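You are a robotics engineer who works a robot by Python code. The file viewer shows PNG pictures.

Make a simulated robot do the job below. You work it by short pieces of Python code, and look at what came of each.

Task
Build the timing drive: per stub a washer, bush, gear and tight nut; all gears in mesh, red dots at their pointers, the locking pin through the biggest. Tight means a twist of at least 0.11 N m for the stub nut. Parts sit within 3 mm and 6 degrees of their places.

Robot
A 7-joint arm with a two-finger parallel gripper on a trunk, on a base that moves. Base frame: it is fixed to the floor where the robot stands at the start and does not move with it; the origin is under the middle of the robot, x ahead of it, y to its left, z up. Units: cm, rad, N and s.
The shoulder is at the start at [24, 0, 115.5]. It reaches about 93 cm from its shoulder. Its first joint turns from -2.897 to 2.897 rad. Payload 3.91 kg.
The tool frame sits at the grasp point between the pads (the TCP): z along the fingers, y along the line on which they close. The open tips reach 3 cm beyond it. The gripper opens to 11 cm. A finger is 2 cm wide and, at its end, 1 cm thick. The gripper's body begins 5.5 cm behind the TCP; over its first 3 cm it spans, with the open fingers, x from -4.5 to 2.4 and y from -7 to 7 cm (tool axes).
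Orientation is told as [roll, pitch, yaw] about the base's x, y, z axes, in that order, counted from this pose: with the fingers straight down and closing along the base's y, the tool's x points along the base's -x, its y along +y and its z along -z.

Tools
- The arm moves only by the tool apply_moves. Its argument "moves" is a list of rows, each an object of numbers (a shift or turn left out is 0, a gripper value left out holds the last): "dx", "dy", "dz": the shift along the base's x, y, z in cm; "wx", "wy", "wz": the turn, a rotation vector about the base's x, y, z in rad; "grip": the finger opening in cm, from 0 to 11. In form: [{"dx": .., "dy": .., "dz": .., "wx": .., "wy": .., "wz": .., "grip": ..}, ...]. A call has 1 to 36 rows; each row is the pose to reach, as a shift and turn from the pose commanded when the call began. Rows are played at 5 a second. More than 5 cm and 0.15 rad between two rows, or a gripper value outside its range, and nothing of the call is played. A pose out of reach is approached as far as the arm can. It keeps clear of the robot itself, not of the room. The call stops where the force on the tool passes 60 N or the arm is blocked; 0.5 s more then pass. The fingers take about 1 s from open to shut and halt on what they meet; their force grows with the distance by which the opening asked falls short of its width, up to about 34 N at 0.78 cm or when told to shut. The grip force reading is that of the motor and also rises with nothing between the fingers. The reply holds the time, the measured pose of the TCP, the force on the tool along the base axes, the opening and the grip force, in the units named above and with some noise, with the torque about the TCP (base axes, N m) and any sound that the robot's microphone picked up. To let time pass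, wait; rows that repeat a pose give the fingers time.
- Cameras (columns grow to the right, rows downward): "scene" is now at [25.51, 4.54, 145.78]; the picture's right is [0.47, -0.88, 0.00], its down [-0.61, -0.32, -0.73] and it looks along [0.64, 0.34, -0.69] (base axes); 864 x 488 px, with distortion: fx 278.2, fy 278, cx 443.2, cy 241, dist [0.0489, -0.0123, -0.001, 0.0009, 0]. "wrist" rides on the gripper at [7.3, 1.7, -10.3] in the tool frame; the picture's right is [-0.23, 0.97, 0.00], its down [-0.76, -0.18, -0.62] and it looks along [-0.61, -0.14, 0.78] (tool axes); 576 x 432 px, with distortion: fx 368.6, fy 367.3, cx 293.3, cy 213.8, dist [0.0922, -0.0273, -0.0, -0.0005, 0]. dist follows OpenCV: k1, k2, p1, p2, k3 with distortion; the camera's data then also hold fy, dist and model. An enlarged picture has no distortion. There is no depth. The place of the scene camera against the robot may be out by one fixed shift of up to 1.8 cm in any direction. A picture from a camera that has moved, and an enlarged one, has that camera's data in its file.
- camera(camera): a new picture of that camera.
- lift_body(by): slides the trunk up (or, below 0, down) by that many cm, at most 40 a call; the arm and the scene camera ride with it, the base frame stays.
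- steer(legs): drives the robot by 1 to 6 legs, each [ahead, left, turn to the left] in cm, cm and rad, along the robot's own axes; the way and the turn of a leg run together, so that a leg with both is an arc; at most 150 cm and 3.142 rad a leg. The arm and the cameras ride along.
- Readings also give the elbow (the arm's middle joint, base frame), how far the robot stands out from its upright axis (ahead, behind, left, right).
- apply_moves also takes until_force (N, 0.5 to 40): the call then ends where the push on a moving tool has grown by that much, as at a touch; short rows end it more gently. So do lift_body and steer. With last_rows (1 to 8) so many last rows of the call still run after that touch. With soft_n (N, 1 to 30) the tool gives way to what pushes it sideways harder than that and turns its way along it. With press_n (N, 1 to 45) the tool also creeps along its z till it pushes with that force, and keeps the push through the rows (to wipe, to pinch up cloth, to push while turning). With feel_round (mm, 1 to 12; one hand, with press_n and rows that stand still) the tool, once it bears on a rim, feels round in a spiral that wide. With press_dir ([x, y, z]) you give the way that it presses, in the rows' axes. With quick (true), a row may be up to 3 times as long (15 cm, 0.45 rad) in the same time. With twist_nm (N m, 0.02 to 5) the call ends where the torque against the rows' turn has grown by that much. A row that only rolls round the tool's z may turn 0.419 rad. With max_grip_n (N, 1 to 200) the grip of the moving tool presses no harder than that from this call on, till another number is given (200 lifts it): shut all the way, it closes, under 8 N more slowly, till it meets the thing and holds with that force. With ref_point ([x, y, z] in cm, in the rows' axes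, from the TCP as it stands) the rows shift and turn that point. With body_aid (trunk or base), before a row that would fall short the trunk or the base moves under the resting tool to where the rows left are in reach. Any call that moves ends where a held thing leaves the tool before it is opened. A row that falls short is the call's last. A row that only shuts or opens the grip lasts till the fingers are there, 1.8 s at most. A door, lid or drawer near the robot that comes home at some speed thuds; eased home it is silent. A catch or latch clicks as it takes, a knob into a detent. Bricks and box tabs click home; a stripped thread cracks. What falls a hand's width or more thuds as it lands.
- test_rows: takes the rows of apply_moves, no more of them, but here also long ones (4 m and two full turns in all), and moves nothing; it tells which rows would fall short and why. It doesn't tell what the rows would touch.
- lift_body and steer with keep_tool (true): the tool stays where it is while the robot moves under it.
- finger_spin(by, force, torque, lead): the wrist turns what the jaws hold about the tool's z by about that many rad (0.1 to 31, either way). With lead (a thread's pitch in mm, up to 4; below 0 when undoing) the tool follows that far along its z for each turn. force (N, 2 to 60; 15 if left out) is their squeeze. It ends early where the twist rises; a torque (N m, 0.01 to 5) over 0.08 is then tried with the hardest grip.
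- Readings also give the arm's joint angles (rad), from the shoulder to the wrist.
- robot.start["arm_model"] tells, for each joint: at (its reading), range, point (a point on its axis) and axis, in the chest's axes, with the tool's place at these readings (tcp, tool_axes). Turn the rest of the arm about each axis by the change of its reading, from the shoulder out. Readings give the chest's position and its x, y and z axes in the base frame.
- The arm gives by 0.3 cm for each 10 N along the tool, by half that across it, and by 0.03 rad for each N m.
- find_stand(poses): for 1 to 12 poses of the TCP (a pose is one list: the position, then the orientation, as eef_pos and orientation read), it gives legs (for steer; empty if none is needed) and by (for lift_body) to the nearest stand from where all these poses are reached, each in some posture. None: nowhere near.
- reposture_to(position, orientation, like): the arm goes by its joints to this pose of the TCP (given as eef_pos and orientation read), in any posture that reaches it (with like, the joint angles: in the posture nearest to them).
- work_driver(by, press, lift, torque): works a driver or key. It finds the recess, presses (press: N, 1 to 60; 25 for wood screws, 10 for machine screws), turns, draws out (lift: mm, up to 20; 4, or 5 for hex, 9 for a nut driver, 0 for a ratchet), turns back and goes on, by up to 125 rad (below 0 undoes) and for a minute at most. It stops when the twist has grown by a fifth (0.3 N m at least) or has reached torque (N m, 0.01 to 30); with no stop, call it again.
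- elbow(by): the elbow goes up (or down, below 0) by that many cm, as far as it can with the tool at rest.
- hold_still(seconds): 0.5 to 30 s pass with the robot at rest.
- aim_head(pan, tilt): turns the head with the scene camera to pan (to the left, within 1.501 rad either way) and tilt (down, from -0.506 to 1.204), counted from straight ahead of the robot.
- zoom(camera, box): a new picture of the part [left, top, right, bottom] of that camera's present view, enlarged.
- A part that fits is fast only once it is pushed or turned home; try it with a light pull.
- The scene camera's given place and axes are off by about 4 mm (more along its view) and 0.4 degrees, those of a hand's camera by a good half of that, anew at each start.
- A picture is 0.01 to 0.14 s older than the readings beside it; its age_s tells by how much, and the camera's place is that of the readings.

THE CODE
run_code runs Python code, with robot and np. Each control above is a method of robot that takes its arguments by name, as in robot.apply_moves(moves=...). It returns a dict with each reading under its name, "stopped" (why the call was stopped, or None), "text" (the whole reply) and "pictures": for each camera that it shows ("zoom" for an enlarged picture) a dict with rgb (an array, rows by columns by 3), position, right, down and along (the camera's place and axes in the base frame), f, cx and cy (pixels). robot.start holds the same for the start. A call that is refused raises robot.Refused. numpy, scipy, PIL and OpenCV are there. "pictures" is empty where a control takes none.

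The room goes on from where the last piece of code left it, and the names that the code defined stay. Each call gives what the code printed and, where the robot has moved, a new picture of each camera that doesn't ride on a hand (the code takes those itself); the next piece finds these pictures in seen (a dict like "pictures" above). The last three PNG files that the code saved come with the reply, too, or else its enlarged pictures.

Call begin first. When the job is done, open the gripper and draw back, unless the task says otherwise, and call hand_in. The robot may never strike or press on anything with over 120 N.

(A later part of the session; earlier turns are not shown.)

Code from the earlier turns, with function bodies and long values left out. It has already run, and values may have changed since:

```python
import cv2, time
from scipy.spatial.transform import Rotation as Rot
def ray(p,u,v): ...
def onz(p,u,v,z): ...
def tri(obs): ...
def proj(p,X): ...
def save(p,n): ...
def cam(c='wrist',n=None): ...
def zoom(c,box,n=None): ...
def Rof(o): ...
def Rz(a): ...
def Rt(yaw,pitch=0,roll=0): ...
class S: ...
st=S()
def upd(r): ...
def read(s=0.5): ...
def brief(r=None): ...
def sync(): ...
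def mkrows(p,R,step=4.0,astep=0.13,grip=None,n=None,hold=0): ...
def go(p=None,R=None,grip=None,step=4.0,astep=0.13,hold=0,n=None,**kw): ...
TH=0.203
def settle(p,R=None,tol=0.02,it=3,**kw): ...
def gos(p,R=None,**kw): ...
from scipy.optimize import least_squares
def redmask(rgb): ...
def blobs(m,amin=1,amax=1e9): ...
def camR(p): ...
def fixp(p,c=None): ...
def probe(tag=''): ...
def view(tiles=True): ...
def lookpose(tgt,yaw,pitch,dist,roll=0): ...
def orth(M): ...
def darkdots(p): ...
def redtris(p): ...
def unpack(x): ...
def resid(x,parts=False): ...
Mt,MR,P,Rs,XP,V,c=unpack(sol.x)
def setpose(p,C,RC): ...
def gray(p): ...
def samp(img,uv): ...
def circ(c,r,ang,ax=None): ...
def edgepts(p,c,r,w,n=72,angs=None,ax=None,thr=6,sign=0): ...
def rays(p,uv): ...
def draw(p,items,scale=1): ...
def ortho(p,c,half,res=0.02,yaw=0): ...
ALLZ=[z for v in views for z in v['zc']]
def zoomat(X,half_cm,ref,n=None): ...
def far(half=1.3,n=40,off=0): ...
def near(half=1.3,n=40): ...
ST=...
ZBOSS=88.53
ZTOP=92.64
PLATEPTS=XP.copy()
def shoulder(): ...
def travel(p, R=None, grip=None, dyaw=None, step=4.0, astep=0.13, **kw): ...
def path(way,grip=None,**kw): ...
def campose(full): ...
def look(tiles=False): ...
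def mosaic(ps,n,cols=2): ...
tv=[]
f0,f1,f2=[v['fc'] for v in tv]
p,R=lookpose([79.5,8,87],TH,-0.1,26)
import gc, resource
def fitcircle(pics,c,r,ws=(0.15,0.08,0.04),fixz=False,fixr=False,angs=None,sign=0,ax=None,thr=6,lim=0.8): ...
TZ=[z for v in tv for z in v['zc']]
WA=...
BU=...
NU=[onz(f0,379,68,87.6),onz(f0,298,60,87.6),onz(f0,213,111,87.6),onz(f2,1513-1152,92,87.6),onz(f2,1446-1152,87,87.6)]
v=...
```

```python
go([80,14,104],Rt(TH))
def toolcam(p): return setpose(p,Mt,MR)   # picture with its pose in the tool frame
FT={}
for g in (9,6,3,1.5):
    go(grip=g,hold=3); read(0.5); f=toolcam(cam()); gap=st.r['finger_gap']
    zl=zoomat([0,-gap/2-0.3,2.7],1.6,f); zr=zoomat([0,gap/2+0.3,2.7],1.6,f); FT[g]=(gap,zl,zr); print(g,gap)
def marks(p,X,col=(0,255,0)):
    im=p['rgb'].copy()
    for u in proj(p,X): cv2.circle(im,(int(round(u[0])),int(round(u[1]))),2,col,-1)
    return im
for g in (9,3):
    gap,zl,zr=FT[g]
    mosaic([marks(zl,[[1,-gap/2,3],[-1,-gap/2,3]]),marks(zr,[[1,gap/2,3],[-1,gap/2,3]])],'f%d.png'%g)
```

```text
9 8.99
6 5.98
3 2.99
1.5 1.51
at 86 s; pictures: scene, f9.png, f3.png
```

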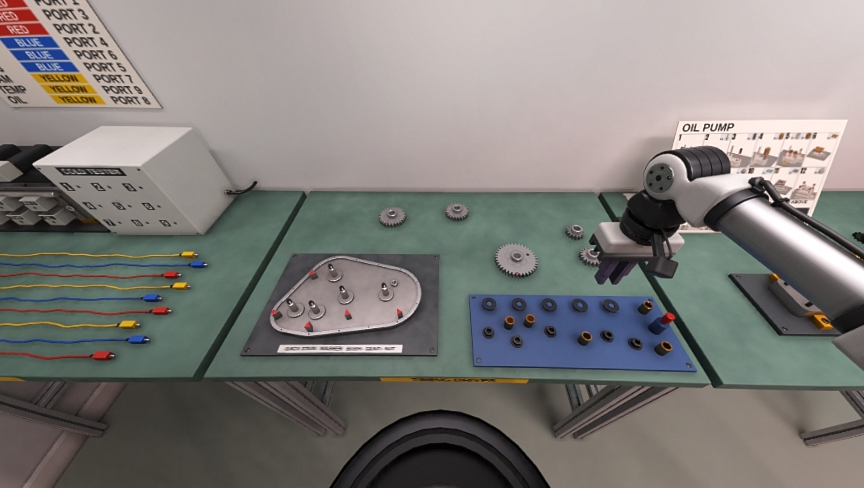

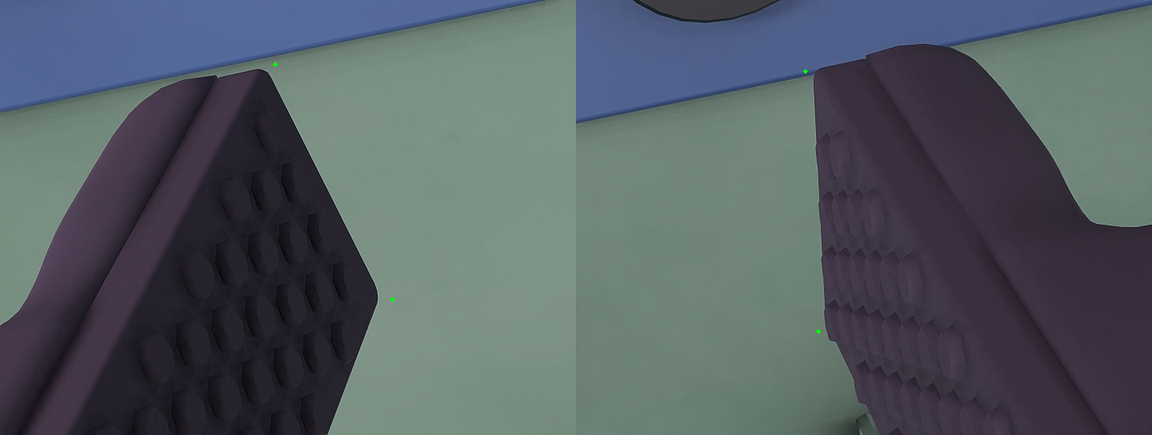

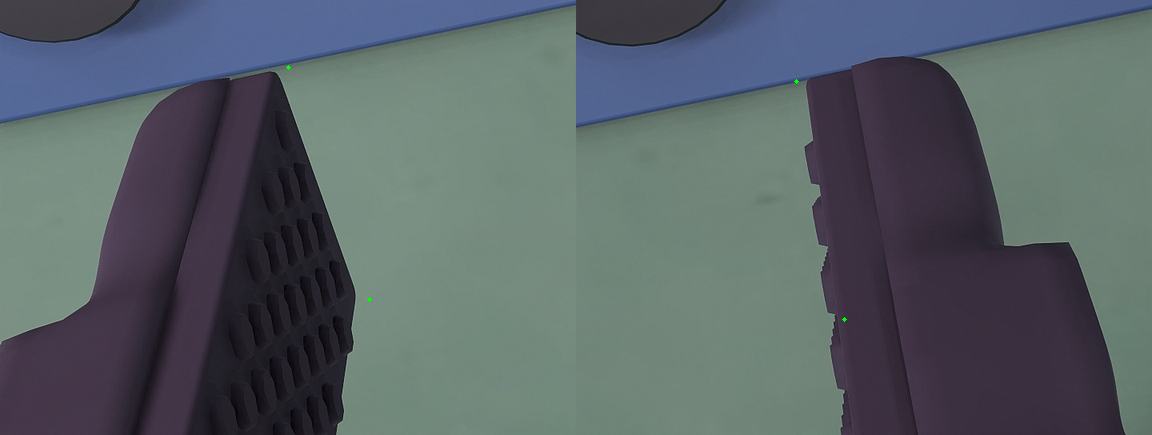

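```python
def rel(d,**kw): return go(st.cp+np.array(d,float),**kw)
def snap(X,half,v=None):
    v=v or look(); return v,zoomat(X,half,v['fc'])
def ringfit(z,c,rings,ws=(0.15,0.08,0.04),zs=0.06,lim=0.7):
    # rings: (dz, r, angs, sign); one common centre, prior on height
    x=np.array(c,float); x0=x.copy()
    for w in ws:
        D=[];DZ=[];RR=[]
        for dz,r,angs,sign in rings:
            cc=x+[0,0,dz]; a=angs(z,cc) if callable(angs) else angs
            e=edgepts(z,cc,r,w,angs=a,sign=sign)
            if len(e): D.append(rays(z,e)); DZ+= [dz]*len(e); RR+=[r]*len(e)
        D=np.vstack(D);DZ=np.array(DZ);RR=np.array(RR);O=z['position']
        def f(y):
            Q=O+D*((y[2]+DZ-O[2])/D[:,2])[:,None]
            return np.linalg.norm(Q[:,:2]-y[:2],axis=1)-RR
        def g(y):
            e=f(y); s=w/5; e=np.sign(e)*s*np.sqrt(np.log1p((e/s)**2))
            return np.append(e/0.004/np.sqrt(len(e)),(y[2]-x0[2])/zs)
        x=least_squares(g,x,bounds=(x0-lim,x0+lim)).x
    e=f(x); return x,(len(e),round(float(np.median(abs(e))),4),round(float(np.mean(abs(e)<0.015)),2))
rel([0,0,1])
w=WA[0]; travel([w[0],w[1],100],Rt(TH),grip=4.8); go([w[0],w[1],92.2],until_force=5); print(st.r['joint angles'])
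v,z=snap(w,2.2)
print(v['P']); 
print(fitcircle([z],w,1.7,ws=(0.3,0.15,0.08,0.04),fixz=True,angs=far(1.4)))
print(fitcircle([z],w,0.78,ws=(0.3,0.15,0.08,0.04),fixz=True))
mosaic([v['fc'],z],'m.png')
```

```text
[1.374, 1.716, -1.733, 2.215, 1.59, -1.353, 0.826]
[78.392 34.523 92.032]
(array([78.405, 34.431, 87.7  ,  1.724]), (30, 0.0058, 0.93))
(array([78.35 , 34.457, 87.7  ,  0.683]), (69, 0.0133, 0.71))
at 92 s; pictures: scene, m.png
```

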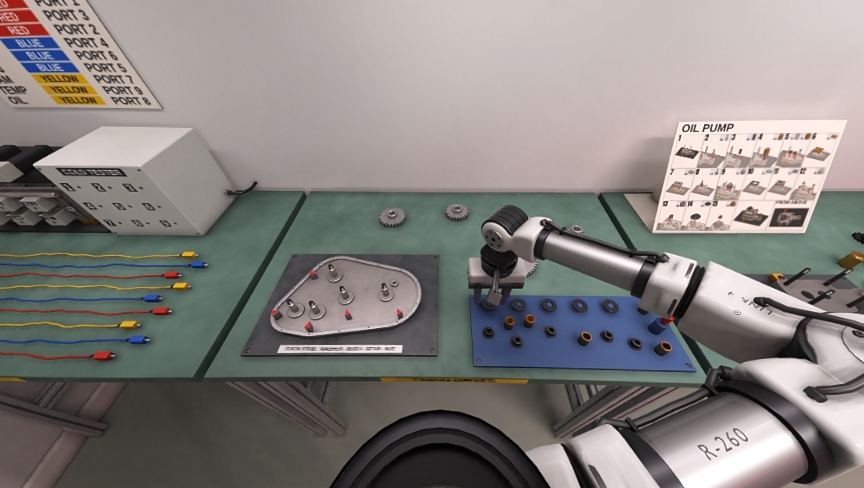

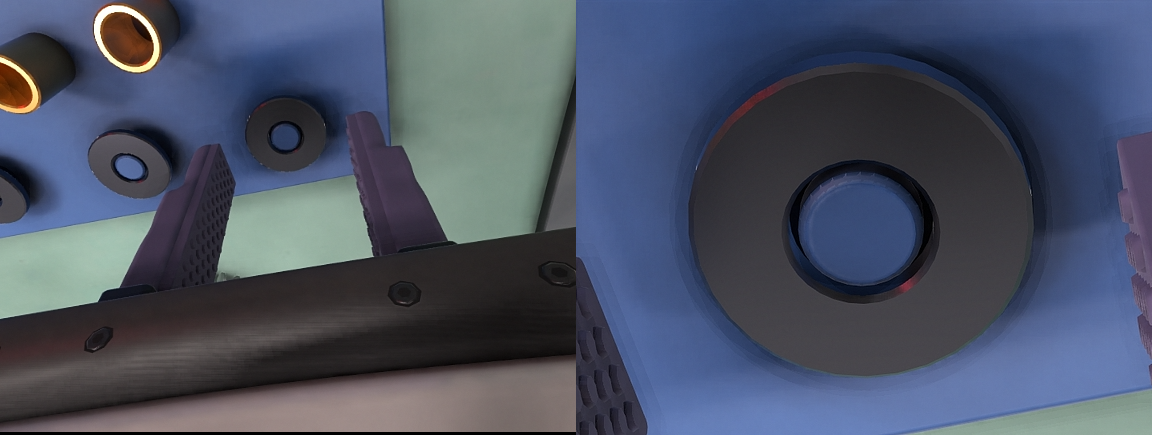

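```python
print(st.r['elbow'])
a,q=fitcircle([z],[78.38,34.44,87.7],0.78,ws=(0.06,0.04,0.02),fixz=True,sign=1); print(a,q)
print(fitcircle([z],a[:3],1.64,ws=(0.04,0.02),fixz=True,angs=near(1.2),thr=2))
# radial profile along near and far direction
d=a[:2]-z['position'][:2]; d/=np.linalg.norm(d)
rr=np.arange(1.55,2.1,0.02)
for s in (1,-1):
    X=np.array([list(a[:2]+s*d*r)+[87.7] for r in rr]); I=samp(z['rgb'].astype(np.float32),proj(z,X))
    print(s,[(round(r,2),tuple(int(k) for k in i)) for r,i in zip(rr,I)])
print(np.linalg.norm(a[:2]-z['position'][:2])/(z['position'][2]-87.7))
```

```text
[57.26, 6.3, 120.33]
[78.411 34.405 87.7    0.748] (47, 0.0046, 0.89)
(array([78.458, 34.422, 87.7  ,  1.666]), (36, 0.002, 1.0))
1 [(np.float64(1.55), (73, 70, 75)), (np.float64(1.57), (73, 70, 75)), (np.float64(1.59), (73, 70, 76)), (np.float64(1.61), (72, 70, 76)), (np.float64(1.63), (72, 70, 76)), (np.float64(1.65), (72, 70, 77)), (np.float64(1.67), (71, 69, 76)), (np.float64(1.69), (68, 69, 75)), (np.float64(1.71), (75, 86, 94)), (np.float64(1.73), (78, 93, 118)), (np.float64(1.75), (81, 95, 133)), (np.float64(1.77), (82, 96, 138)), (np.float64(1.79), (82, 97, 140)), (np.float64(1.81), (83, 99, 142)), (np.float64(1.83), (84, 99, 142)), (np.float64(1.85), (85, 101, 143)), (np.float64(1.87), (86, 103, 146)), (np.float64(1.89), (90, 106, 152)), (np.float64(1.91), (91, 109, 156)), (np.float64(1.93), (95, 113, 160)), (np.float64(1.95), (93, 112, 159)), (np.float64(1.97), (95, 115, 163)), (np.float64(1.99), (98, 118, 168)), (np.float64(2.01), (98, 118, 168)), (np.float64(2.03), (99, 119, 170)), (np.float64(2.05), (99, 119, 171)), (np.float64(2.07), (100, 122, 173)), (np.float64(2.09), (100, 122, 175))]
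-1 [(np.float64(1.55), (38, 37, 40)), (np.float64(1.57), (38, 36, 39)), (np.float64(1.59), (39, 37, 41)), (np.float64(1.61), (37, 35, 39)), (np.float64(1.63), (49, 47, 51)), (np.float64(1.65), (48, 46, 50)), (np.float64(1.67), (48, 46, 50)), (np.float64(1.69), (46, 46, 51)), (np.float64(1.71), (35, 44, 68)), (np.float64(1.73), (28, 44, 78)), (np.float64(1.75), (28, 43, 79)), (np.float64(1.77), (29, 45, 81)), (np.float64(1.79), (28, 44, 81)), (np.float64(1.81), (29, 44, 76)), (np.float64(1.83), (24, 38, 64)), (np.float64(1.85), (26, 39, 67)), (np.float64(1.87), (26, 41, 68)), (np.float64(1.89), (27, 41, 69)), (np.float64(1.91), (27, 41, 70)), (np.float64(1.93), (28, 42, 72)), (np.float64(1.95), (31, 47, 78)), (np.float64(1.97), (34, 49, 81)), (np.float64(1.99), (35, 49, 82)), (np.float64(2.01), (37, 52, 86)), (np.float64(2.03), (39, 54, 89)), (np.float64(2.05), (44, 59, 94)), (np.float64(2.07), (48, 64, 99)), (np.float64(2.09), (49, 64, 100))]
0.5134180335362671
at 92 s; pictures: none, as the robot has not moved
```

```python
def chan(p,fn):
    q=dict(p); a=p['rgb'].astype(np.float32); g=fn(a); q['g']=cv2.GaussianBlur(np.repeat(g[...,None],3,2).astype(np.float32),(0,0),0.8); return q
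blue=lambda a: 255*(a[...,2]-a[...,0])/(a[...,2]+a[...,0]+20)
def washer_on_tray(z,c):
    return ringfit(chan(z,blue),c,[(-0.05,1.7,far(1.0),1),(-0.05,1.7,near(1.0),1)],ws=(0.3,0.15,0.06,0.03))
c,q=washer_on_tray(z,[78.44,34.42,87.7]); print(c,q)
d=np.array([c[0],c[1],c[2]+3-0.45])-v['P']; print(d)
rel(d,until_force=4,step=1); brief()
v,z=snap(c,2.2); c,q=washer_on_tray(z,c); print(c,q,'in tool',v['Rtool'].T@(c-v['P']))
mosaic([v['fc'],draw(z,[(c+[0,0,-0.05],1.7),(c,0.78)])],'m.png')
```

```text
[78.42  34.441 87.752] (80, 0.0088, 0.75)
[ 0.028 -0.082 -1.73 ]
t 93.4 p [78.32, 34.4, 90.22] o [0.0, 0.0, 0.205] F [-0.2, -0.4, -0.4] T [0.0, 0.01, -0.03] gap 4.81 gf 0.1 stop None
[78.423 34.419 87.793] (78, 0.0044, 0.97) in tool [-0.052  0.004  2.491]
at 94 s; pictures: scene, m.png
```

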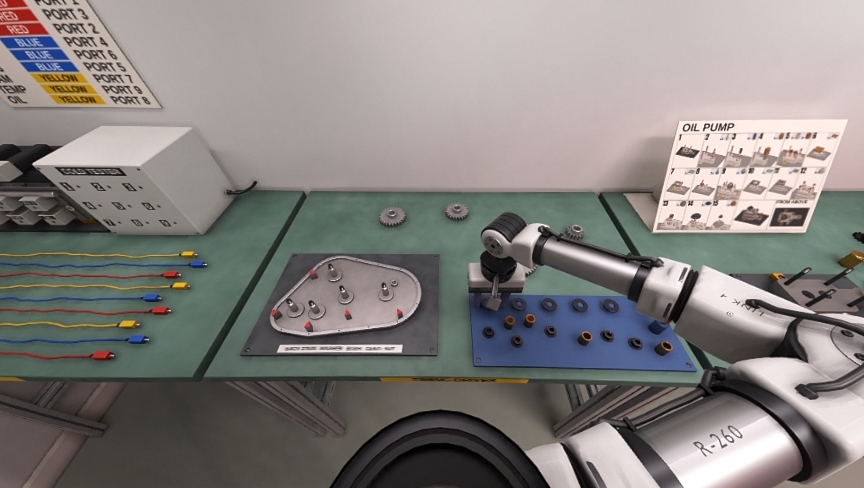

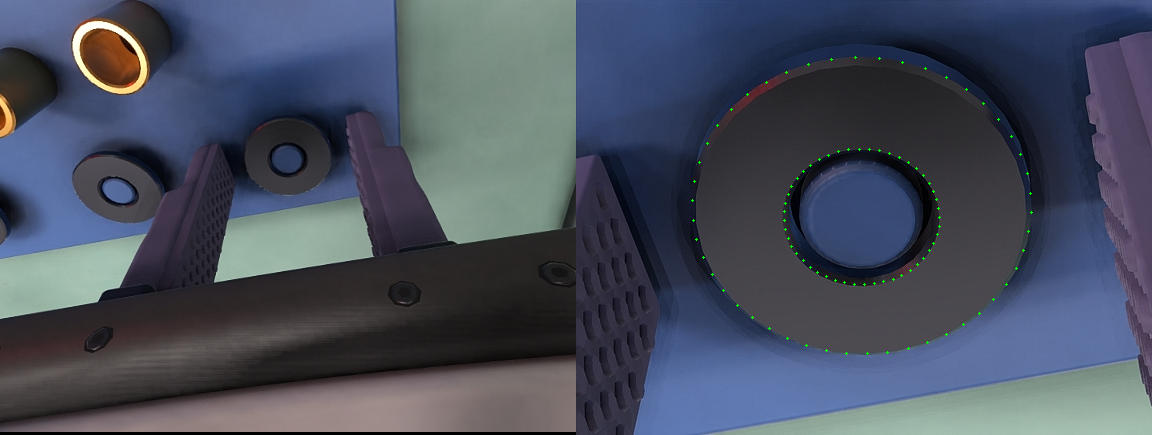

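```python
def grip(g,n=None,rows=4):
    kw={} if n is None else dict(max_grip_n=n)
    r=upd(robot.apply_moves(moves=[dict(grip=float(g))]*rows,**kw)); return r
grip(0,15); brief()
rel([0,0,1.5],step=0.5); brief()
rel([0,0,6]); brief()
def tsnap(X,half):
    f=toolcam(cam()); return f,zoomat(X,half,f)
f,z=tsnap([0,0,2.5],2.2)
h,q=washer_on_tray(z,[-0.05,0,2.5]) if False else (None,None)
mosaic([f,draw(z,[([-0.05,0,2.55],1.7),([-0.05,0,2.5],0.78)])],'m.png')
```

```text
t 95.9 p [78.45, 34.36, 90.4] o [0.0, -0.002, 0.205] F [-0.2, -1.0, 0.1] T [0.03, -0.01, 0.0] gap 3.32 gf 12.7 stop None
t 96.8 p [78.24, 34.26, 91.89] o [0.0, -0.002, 0.205] F [-0.6, -0.3, 0.1] T [-0.01, 0.01, 0.0] gap 3.32 gf 12.6 stop None
t 97.7 p [78.2, 34.15, 98.18] o [0.0, -0.002, 0.205] F [-0.1, 0.2, -0.5] T [0.01, -0.01, -0.02] gap 3.32 gf 13.0 stop None
at 98 s; pictures: scene, m.png
```

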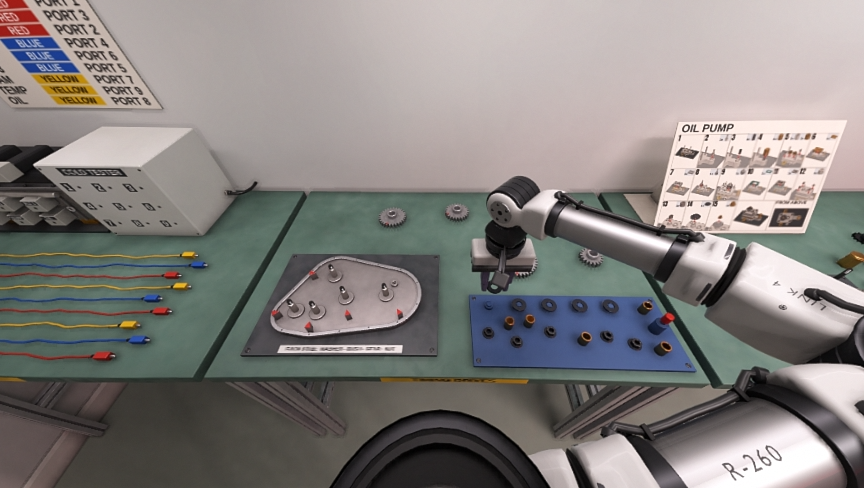

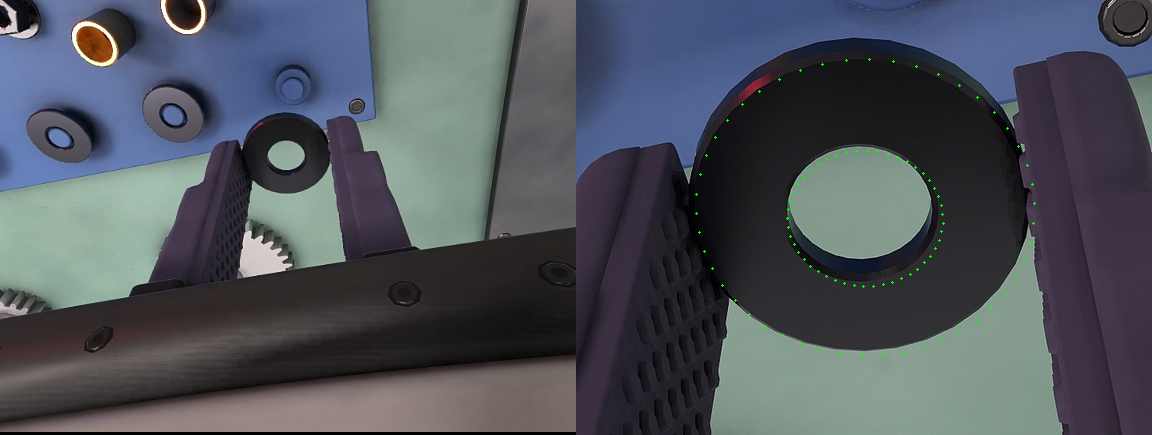

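```python
a,q=fitcircle([z],[0,-0.04,2.55],1.7,ws=(0.1,0.05,0.03),fixz=True,angs=far(0.9),sign=1,fixr=True); print(a,q)
print(fitcircle([z],[a[0],a[1],2.55],0.72,ws=(0.1,0.05,0.03),fixz=True,angs=near(1.3),sign=-1))
print(fitcircle([z],[a[0],a[1],2.8],0.72,ws=(0.1,0.05,0.03),fixz=True,angs=far(1.2),sign=-1))
print(fitcircle([z],[a[0],a[1],2.8],1.7,ws=(0.1,0.05,0.03),fixz=True,angs=near(0.9),sign=1,fixr=True))
HOLES=PLATEPTS[:14].copy(); HOLES[:,2]=88.411; TRI=PLATEPTS[14:].reshape(5,3,3).copy(); TRI[...,2]=90.233
def occluded(Xt,gap,held_r=0,held_z=(2.0,3.0)):
    # does the ray from the camera to the tool-frame point pass the fingers, body or held part
    s=np.linspace(0.05,1,120)[:,None]; Q=Mt+s*(Xt-Mt)
    ay=abs(Q[:,1]); th=np.where(Q[:,2]>1.3,1.2,2.4)
    fing=(abs(Q[:,0])<1.35)&(ay>gap/2-0.25)&(ay<gap/2+th)&(Q[:,2]<3.2)
    body=(Q[:,0]<2.6)&(Q[:,2]<-5.3)
    held=(np.hypot(Q[:,0],Q[:,1])<held_r+0.25)&(Q[:,2]>held_z[0])&(Q[:,2]<held_z[1])
    return bool((fing|body|(held&(held_r>0))).any())
def finddot(z,X,search=0.5):
    o=cv2.cvtColor(ortho(z,X,search+0.3,0.02),cv2.COLOR_RGB2GRAY).astype(np.float32); n=o.shape[0]
    yy,xx=np.mgrid[-14:15,-14:15]; T=1/(1+np.exp(-(np.hypot(xx,yy)-7.0)))
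    m=(np.hypot(xx,yy)<=13.5).astype(np.float32)
    s=cv2.matchTemplate(o,T.astype(np.float32),cv2.TM_CCOEFF_NORMED,mask=m); s=np.nan_to_num(s,nan=0,posinf=0,neginf=0)
    i,j=np.unravel_index(np.argmax(s),s.shape)
    if s[i,j]<0.8: return None
    c=np.array(X)-0.02*np.array([i+14-(n-1)/2,j+14-(n-1)/2,0])
    y,q=fitcircle([z],c,0.14,ws=(0.05,0.03),fixz=True,sign=1,lim=0.1)
    if q[0]<50 or q[1]>0.008 or abs(y[3]-0.145)>0.03: return None
    return proj(z,y[:3])[0]
def localize(held_r=0,held_z=(2,3),maxn=7,verbose=True,search=0.5):
    v=look(); f=v['fc']; gap=st.r['finger_gap']; obs=[]; cand=[]
    for X in list(TRI)+[h[None] for h in HOLES]:
        if min((X-f['position'])@f['along'])<3: continue
        uv=proj(f,X)
        if uv[:,0].min()<14 or uv[:,0].max()>562 or uv[:,1].min()<10 or uv[:,1].max()>420: continue
        if any(occluded(v['Rtool'].T@(x-v['P']),gap,held_r,held_z) for x in X): continue
        cand.append((np.linalg.norm(X.mean(0)-v['P'])-(4 if len(X)==3 else 0),X))
    cand.sort(key=lambda a:a[0]); nf=0
    for _,X in cand:
        if nf>=maxn: break
        z=zoomat(X.mean(0),1.8,f)
        if len(X)==1:
            u=finddot(z,X[0],search)
            if u is not None: obs.append((X[0],(u[0]-z['cx'])/z['f'],(u[1]-z['cy'])/z['f'])); nf+=1
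        else:
            try: us=redtris(z)
            except Exception: us=[]
            for k in range(0,len(us),3):
                Q=np.array([onz(z,*u,X[0,2]) for u in us[k:k+3]]); Q0=Q-Q.mean(0)+X.mean(0)
                if np.linalg.norm(Q.mean(0)-X.mean(0))>search+0.2: continue
                D=np.linalg.norm(Q0[:,None]-X[None],axis=2)
                if D.min(1).max()>0.07: continue
                for u,j in zip(us[k:k+3],D.argmin(1)): obs.append((X[j],(u[0]-z['cx'])/z['f'],(u[1]-z['cy'])/z['f']))
                nf+=1
    if nf<2: print('localize: too few',nf,len(cand)); v['ok']=False; return v
    XX=np.array([o[0] for o in obs]); UU=np.array([o[1:] for o in obs])
    def res(x,only=False):
        Rr=Rot.from_rotvec(x[3:]).as_matrix()@v['Rtool']; C=v['P']+x[:3]+Rr@Mt; d=(XX-C)@(Rr@MR)
        e=(d[:,:2]/d[:,2:]-UU)*d[:,2:]
        if only: return e
        return np.concatenate([e.ravel()/0.006,x[:3]/0.3,x[3:]/0.0015])
    s=least_squares(res,np.zeros(6),loss='soft_l1',x_scale='jac'); e=res(s.x,True)
    v['dP']=s.x[:3]; v['P']=v['P']+s.x[:3]; v['Rtool']=Rot.from_rotvec(s.x[3:]).as_matrix()@v['Rtool']
    v['fc']=setpose(v['full'],v['P']+v['Rtool']@Mt,v['Rtool']@MR); v['ok']=True
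    if verbose: print('loc n',nf,'rms',round(float(np.sqrt((e**2).mean())),4),'dP',s.x[:3],'dR',s.x[3:]*1000,'P',v['P'],'tilt',v['Rtool'][:2,2]*1000)
    return v
YAW=dict(E=np.radians(111),D=np.radians(55),C=np.radians(-45),B=np.radians(10),A=np.radians(10))
rel([0,0,3])
travel([*ST['E'],101],Rt(YAW['E'])); print(st.r['joint angles'])
go([*ST['E'],96.5],until_force=4); brief()
t0=time.time(); v=localize(1.7,(2.4,2.9)); print(time.time()-t0)
z=zoomat([*ST['E'],92],3,v['fc'])
mosaic([marks(v['fc'],np.vstack([HOLES,TRI.reshape(-1,3)])),draw(z,[([*ST['E'],ZTOP],0.4),([*ST['E'],ZBOSS-0.08],1.79)])],'m.png')
```

```text
[ 0.026 -0.052  2.55   1.7  ] (40, 0.0028, 1.0)
(array([ 0.034, -0.037,  2.55 ,  0.727]), (40, 0.0009, 1.0))
(array([ 0.053, -0.041,  2.8  ,  0.724]), (40, 0.0008, 1.0))
(array([ 0.062, -0.029,  2.8  ,  1.7  ]), (40, 0.0018, 1.0))
[0.173, 1.77, -1.56, 1.857, 1.766, -1.525, -0.054]
t 103.7 p [67.37, 77.3, 96.25] o [0.005, -0.001, 1.936] F [0.3, 0.3, -0.7] T [0.05, 0.04, 0.01] gap 3.32 gf 12.8 stop None
loc n 3 rms 0.0034 dP [0.056 0.044 0.005] dR [ 1.015 -0.296 -0.446] P [67.402 77.371 96.286] tilt [-3.522  1.196]
7.7512476444244385
at 104 s; pictures: scene, m.png
```

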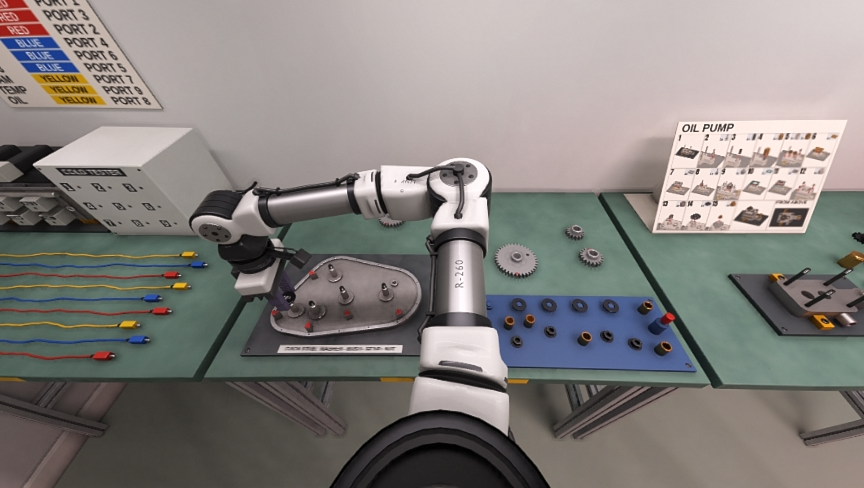

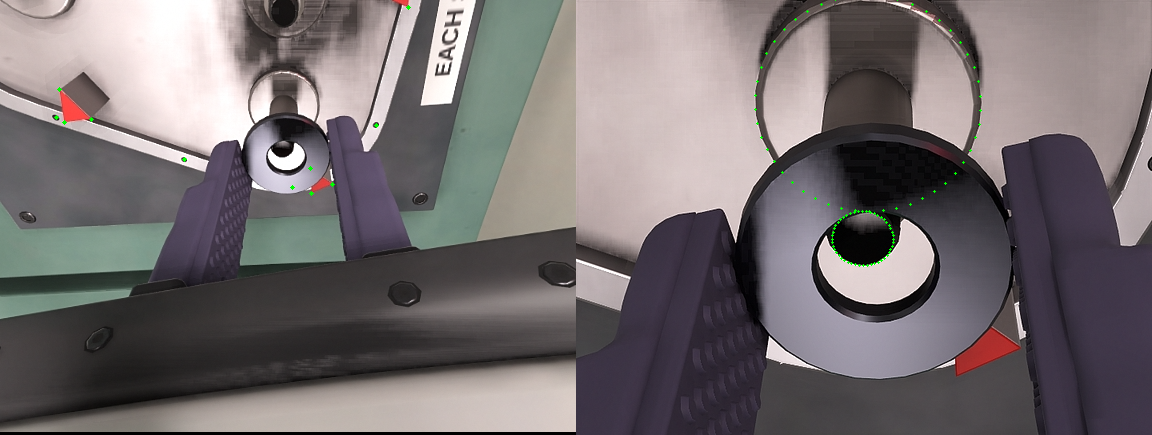

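```python
def align(xy,h,z,v,**kw):
    # move so that tool-frame point h comes to (xy,z)
    cur=v['P']+v['Rtool']@np.array(h); d=np.array([xy[0],xy[1],z])-cur
    print('align d',d); return rel(d,**kw)
h=np.array([0.035,-0.04,2.8])
align(ST['E'],h,ZTOP+0.3,v,until_force=3,step=0.5)
v=localize(1.7,(2.4,2.9))
align(ST['E'],h,ZTOP-0.6,v,until_force=3,step=0.5); brief()
v=localize(1.7,(2.4,2.9)); print(v['P']+v['Rtool']@h-[*ST['E'],0])
z=zoomat([*ST['E'],92],3,v['fc']); save(z,'z.png')
```

```text
align d [ 0.154  0.259 -0.546]
loc n 3 rms 0.0035 dP [-0.01  -0.032  0.011] dR [ 1.356 -0.232 -0.918] P [67.716 77.69  95.809] tilt [-3.396  0.724]
align d [-0.16  -0.059 -0.969]
t 106.3 p [67.47, 77.67, 94.84] o [0.005, 0.001, 1.936] F [-0.3, -0.1, 0.5] T [-0.02, 0.01, 0.02] gap 3.32 gf 12.9 stop None
loc n 2 rms 0.0036 dP [-0.025 -0.075  0.052] dR [ 0.582 -0.266  0.098] P [67.478 77.603 94.96 ] tilt [-3.364 -0.013]
[-0.078 -0.03  92.16 ]
at 107 s; pictures: scene, z.png
```

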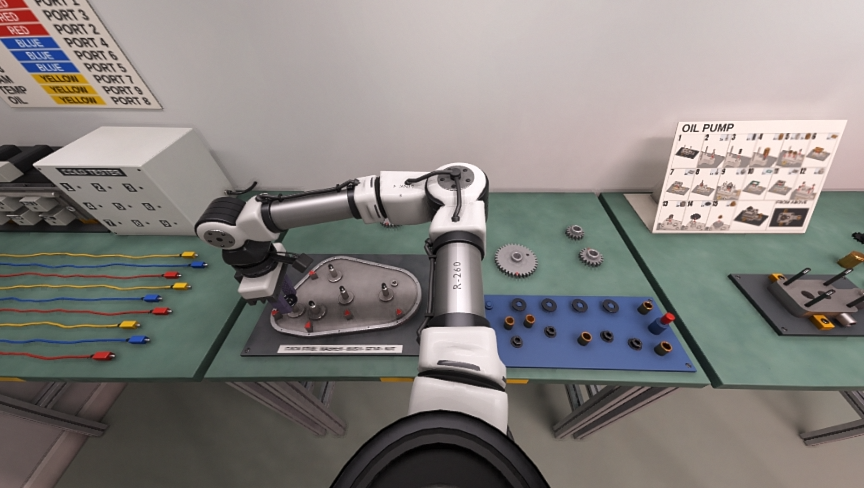

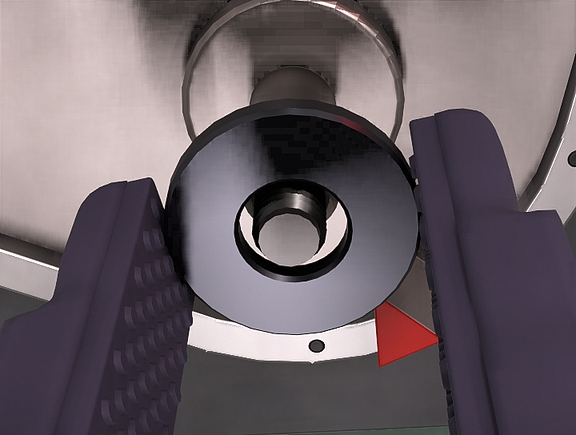

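```python
last=v['P'].copy()
def test(d,**kw):
    global last,v
    rel(d,**kw); v=localize(1.7,(2.4,2.9),verbose=False); print(d,kw,'got',v['P']-last,'P-cp',v['P']-st.cp,'ok',v['ok'],'t',st.r['time_s']); last=v['P'].copy()
test([0,0,0],hold=3)
test([0.04,0.02,0])
test([0.04,0.0,0],hold=3)
test([0,0,1.5])
test([0,0,0],hold=5)
test([0.2,0,0])
test([-0.2,0,0])
test([0,0.2,0])
test([0,-0.2,0])
test([0,0,-0.5])
test([0,0,-0.5])
test([0,0,-0.5])
```

```text
[0, 0, 0] {'hold': 3} got [0.003 0.    0.004] P-cp [-0.108 -0.21  -0.021] ok True t 108.2
[0.04, 0.02, 0] {} got [ 0.097  0.022 -0.007] P-cp [-0.051 -0.208 -0.028] ok True t 109.2
[0.04, 0.0, 0] {'hold': 3} got [0.002 0.    0.   ] P-cp [-0.09  -0.207 -0.027] ok True t 110.6
[0, 0, 1.5] {} got [0.045 0.085 1.439] P-cp [-0.045 -0.122 -0.088] ok True t 111.7
[0, 0, 0] {'hold': 5} got [-0.005  0.     0.   ] P-cp [-0.05  -0.122 -0.088] ok True t 113.5
[0.2, 0, 0] {} got [ 0.194  0.035 -0.013] P-cp [-0.055 -0.087 -0.1  ] ok True t 114.5
[-0.2, 0, 0] {} got [-0.203 -0.037 -0.007] P-cp [-0.058 -0.124 -0.107] ok True t 115.5
[0, 0.2, 0] {} got [-0.036  0.202 -0.008] P-cp [-0.095 -0.122 -0.115] ok True t 116.5
[0, -0.2, 0] {} got [ 0.042 -0.205 -0.01 ] P-cp [-0.053 -0.127 -0.126] ok True t 117.5
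[0, 0, -0.5] {} got [ 0.024 -0.097 -0.506] P-cp [-0.029 -0.224 -0.131] ok True t 118.6
[0, 0, -0.5] {} got [-0.021 -0.032 -0.471] P-cp [-0.05  -0.256 -0.102] ok True t 119.8
[0, 0, -0.5] {} got [-0.017  0.112 -0.519] P-cp [-0.067 -0.143 -0.121] ok True t 120.7
at 121 s; pictures: scene, 369_zoom.png, 373_zoom.png, 374_zoom.png
```

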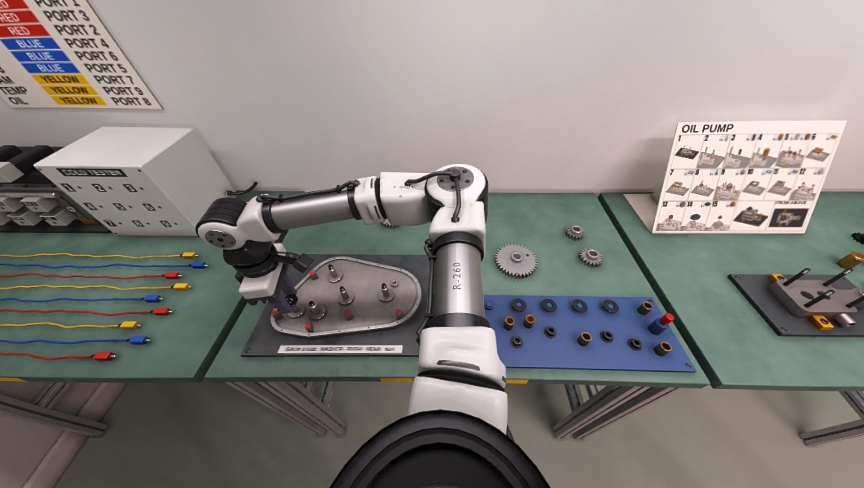

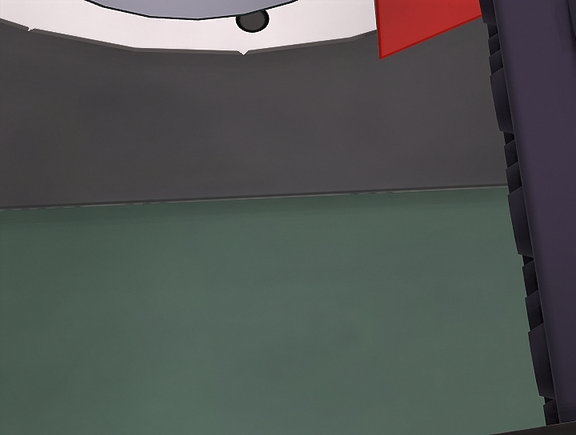

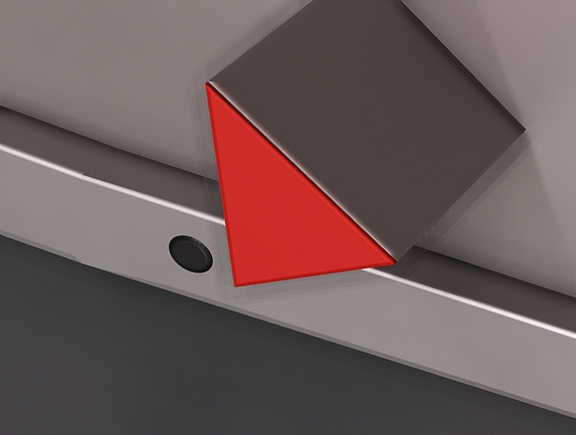

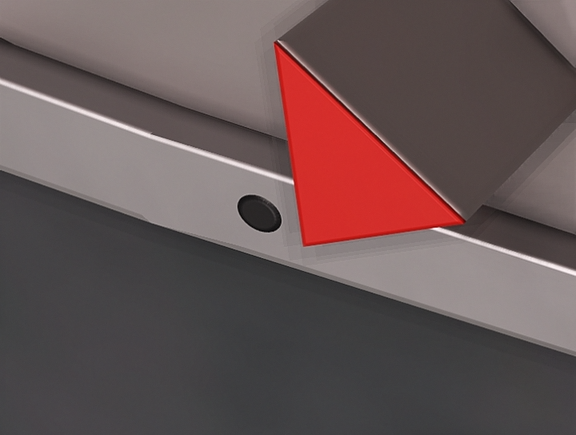

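```python
print(v['P']+v['Rtool']@h-[*ST['E'],0])
align(ST['E'],h,91.0,v,until_force=3,step=0.3); brief()
v=localize(1.7,(2.4,2.9)); print(v['P']+v['Rtool']@h-[*ST['E'],0], st.r.get('mean force'))
z=zoomat([*ST['E'],91],3,v['fc']); save(z,'z.png')
```

```text
[ 0.049  0.059 92.064]
align d [-0.049 -0.059 -1.064]
t 122.2 p [67.64, 77.73, 94.0] o [0.003, -0.002, 1.935] F [0.2, -0.1, 0.2] T [-0.01, 0.02, -0.01] gap 3.32 gf 13.6 stop stopped in row 4: the force on the tool changed by as much as was asked; the commanded pose now lies on the row's line, as far along as the tool got
loc n 3 rms 0.0034 dP [ 0.003 -0.027  0.022] dR [ 0.895  0.487 -0.372] P [67.608 77.712 94.054] tilt [-2.878  1.409]
[ 0.054  0.083 91.254] [-0.81, 0.22, -0.21]
at 123 s; pictures: scene, z.png
```

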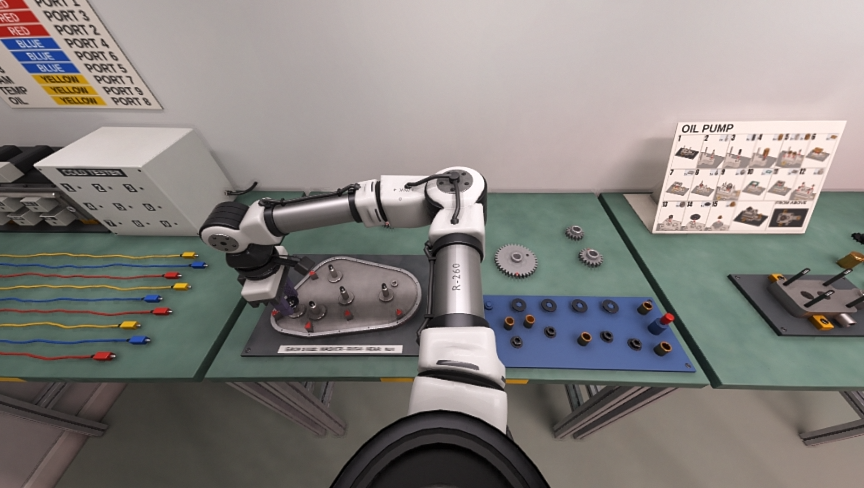

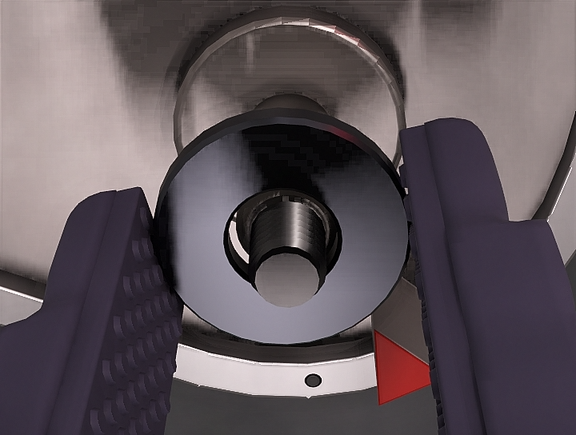

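```python
def washer_in_hand(h0=(0.03,-0.03,2.5),name=None):
    f,z=tsnap([0,0,2.5],2.2)
    a,qa=fitcircle([z],[h0[0],h0[1],h0[2]+0.05],1.7,ws=(0.25,0.1,0.05,0.03),fixz=True,fixr=True,angs=far(0.9),sign=1)
    b,qb=fitcircle([z],[h0[0],h0[1],h0[2]+0.26],1.7,ws=(0.25,0.1,0.05,0.03),fixz=True,fixr=True,angs=near(0.9),sign=1)
    if name: save(draw(z,[(a[:3],1.7),(b[:3],1.7)]),name)
    print('washer far',a,qa,'near',b,qb); return a,b
washer_in_hand(name='a.png')
rel([-0.07,-0.12,0.05]); v=localize(1.7,(2.4,2.9)); print(v['P']+v['Rtool']@h-[*ST['E'],0], st.r.get('mean force'))
```

```text
washer far [-0.019 -0.034  2.55   1.7  ] (26, 0.0133, 0.58) near [ 0.078 -0.024  2.76   1.7  ] (39, 0.0025, 1.0)
loc n 3 rms 0.0038 dP [-0.008 -0.043 -0.059] dR [0.906 0.125 0.295] P [67.578 77.546 94.184] tilt [-3.103  0.33 ]
[ 0.023 -0.086 91.384] [-0.17, 0.07, -0.1]
at 124 s; pictures: scene, a.png
```

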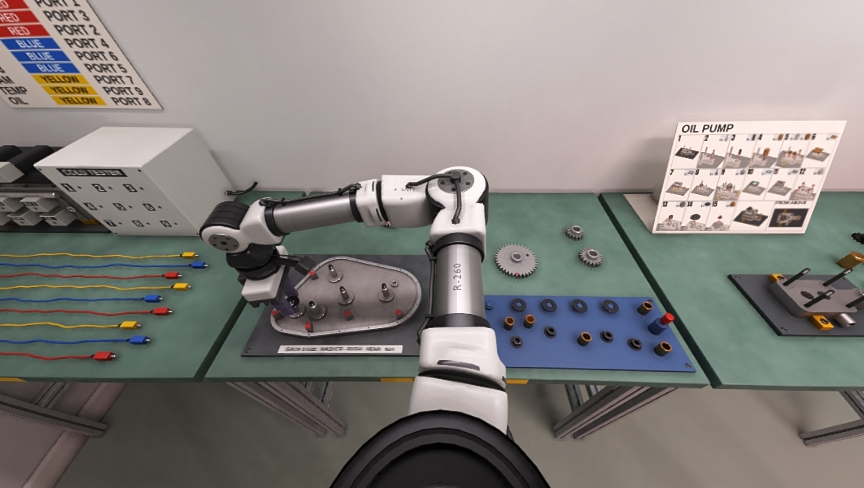

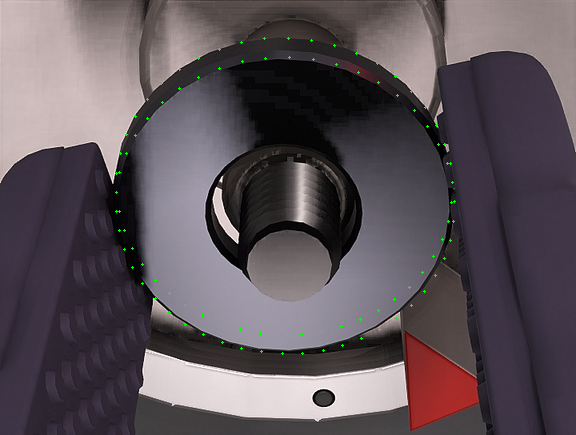

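```python
def servo(xy,h,z,hr,hz,tol=0.04,it=6,v=None,uf=5):
    for i in range(it):
        v=v or localize(hr,hz,verbose=False)
        if not v['ok']: raise RuntimeError('no localisation')
        e=np.array([xy[0],xy[1],z])-(v['P']+v['Rtool']@np.array(h))
        print('  servo e',e)
        if np.hypot(*e[:2])<tol and abs(e[2])<0.15: return v
        if i==it-1: return v
        g=1.0 if i==0 and np.hypot(*e[:2])>0.15 else 0.7
        r=rel([e[0]*g,e[1]*g,e[2] if abs(e[2])>0.1 else 0],until_force=uf,step=0.5)
        if r['stopped']: print('  servo stop',r['ft_force'])
        v=None
v=servo(ST['E'],h,91.4,1.7,(2.4,2.9),v=v)
r=rel([0,0,-0.9],until_force=6,step=0.2); brief()
v=localize(1.7,(2.4,2.9)); print(v['P']+v['Rtool']@h-[*ST['E'],0], st.r.get('mean force'))
washer_in_hand(name='a.png')
```

```text
servo e [-0.023  0.086  0.016]
  servo e [ 0.    -0.013  0.028]
t 126.9 p [67.55, 77.73, 93.41] o [-0.001, 0.0, 1.932] F [3.3, 1.0, 0.3] T [0.05, -0.06, 0.04] gap 3.32 gf 12.4 stop None
loc n 3 rms 0.0039 dP [-0.044 -0.034  0.016] dR [1.023 0.857 0.17 ] P [67.5   77.705 93.321] tilt [0.16  1.428]
[-0.046  0.076 90.521] [3.18, 0.78, 1.09]
washer far [ 0.02  -0.058  2.55   1.7  ] (39, 0.0023, 1.0) near [-0.037 -0.189  2.76   1.7  ] (18, 0.0207, 0.5)
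at 127 s; pictures: scene, a.png
```

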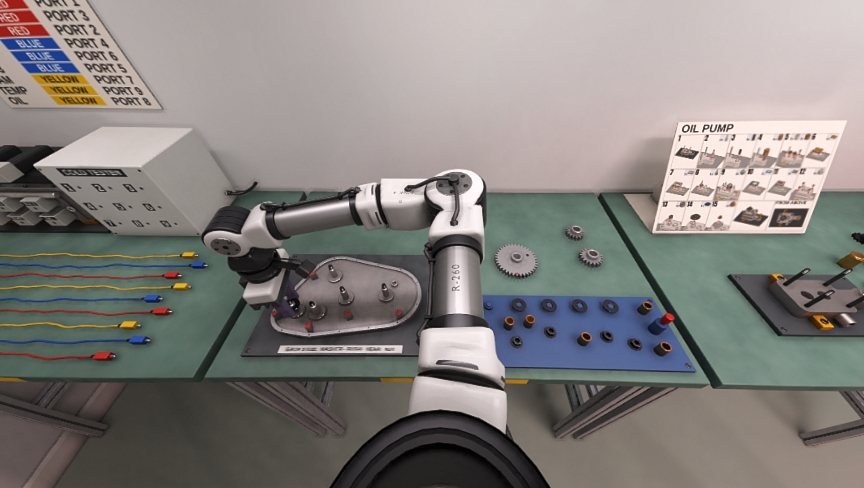

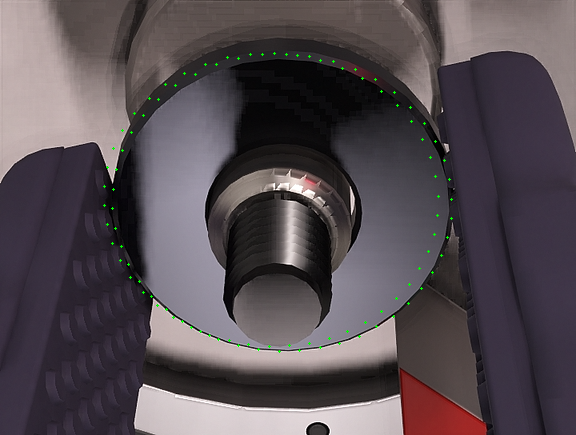

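```python
def mf():
    read(0.5); return np.array(st.r['mean force'])
def slide(dz,uf=6,stepz=0.5,k=0.012,fzmax=4):
    done=0; stops=0
    while done<dz-0.02:
        F=mf()
        if F[2]>fzmax: print('  contact',F,done); return done,F
        s=min(stepz,dz-done); lat=np.clip(F[:2]*k,-0.1,0.1)*(np.hypot(*F[:2])>1.0)
        z0=st.cp[2]; r=rel([lat[0],lat[1],-s],until_force=uf,step=0.25)
        done+=z0-st.cp[2]
        print('  slide F',F,'done',round(done,2),'stop' if r['stopped'] else '')
        if r['stopped']:
            stops+=1
            if stops>=2: return done,mf()
    return done,mf()
print(slide(90.521-(ZBOSS+0.22)))
v=localize(1.7,(2.4,2.9)); print(v['P']+v['Rtool']@h-[*ST['E'],0], st.r.get('mean force'))
save(v['fc'],'w.png')
```

```text
slide F [2.91 0.65 0.34] done 0.5 
  slide F [ 0.08  0.04 -0.33] done 1.0 
  slide F [ 0.38  0.4  -0.22] done 1.5 
  slide F [-0.2  -0.29 -0.21] done 1.77 
(np.float64(1.7710000000000008), array([ 0.14, -0.16,  0.26]))
localize: too few 1 1
[ 0.048  0.137 88.742] [-0.02, -0.05, 0.09]
at 134 s; pictures: scene, w.png
```

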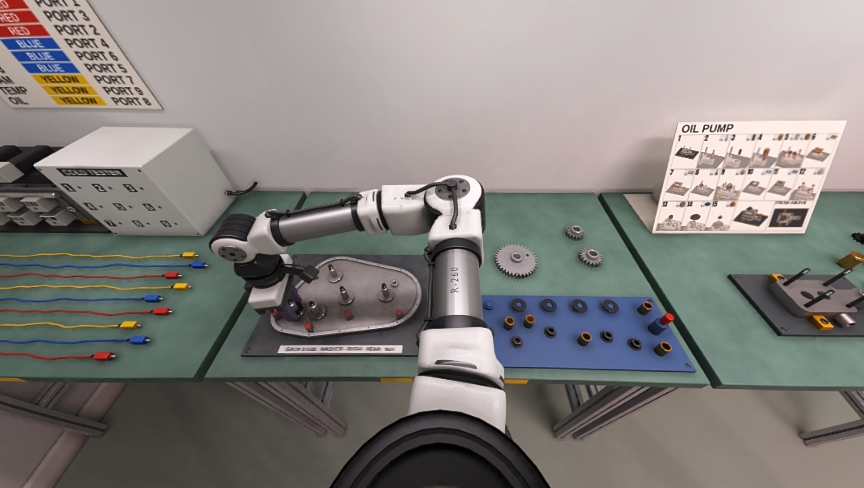

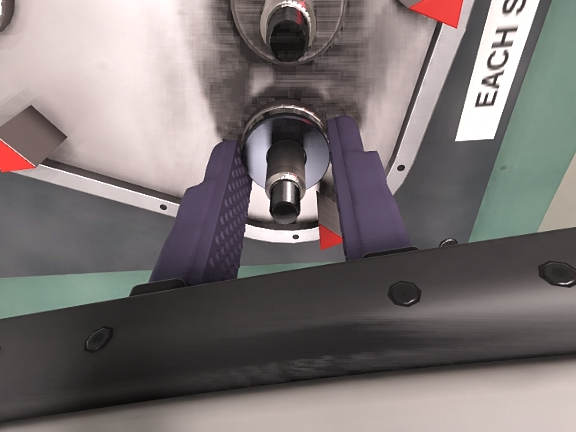

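```python
grip(4.2); brief()
rel([0,0,5],until_force=5,step=1); brief()
v=localize(); z=zoomat([*ST['E'],89.5],2.6,v['fc'])
mosaic([z,draw(z,[([*ST['E'],ZBOSS+0.25],1.7)])],'m.png')
print(fitcircle([z],[*ST['E'],ZBOSS+0.25],1.7,ws=(0.1,0.05,0.03),fixr=True))
```

```text
t 134.8 p [67.62, 77.82, 91.48] o [0.005, -0.002, 1.936] F [-0.6, -0.5, 0.5] T [0.0, 0.02, 0.03] gap 4.23 gf 0.2 stop None
t 137.2 p [67.59, 77.51, 96.59] o [0.005, -0.002, 1.936] F [-1.0, 0.7, 0.1] T [0.0, -0.02, -0.02] gap 4.23 gf 0.1 stop None
loc n 6 rms 0.006 dP [-0.004  0.042  0.002] dR [ 0.256  0.528 -0.091] P [67.541 77.631 96.563] tilt [-3.873  1.827]
(array([67.63 , 77.459, 89.104,  1.7  ]), (54, 0.0093, 0.81))
at 138 s; pictures: scene, m.png
```

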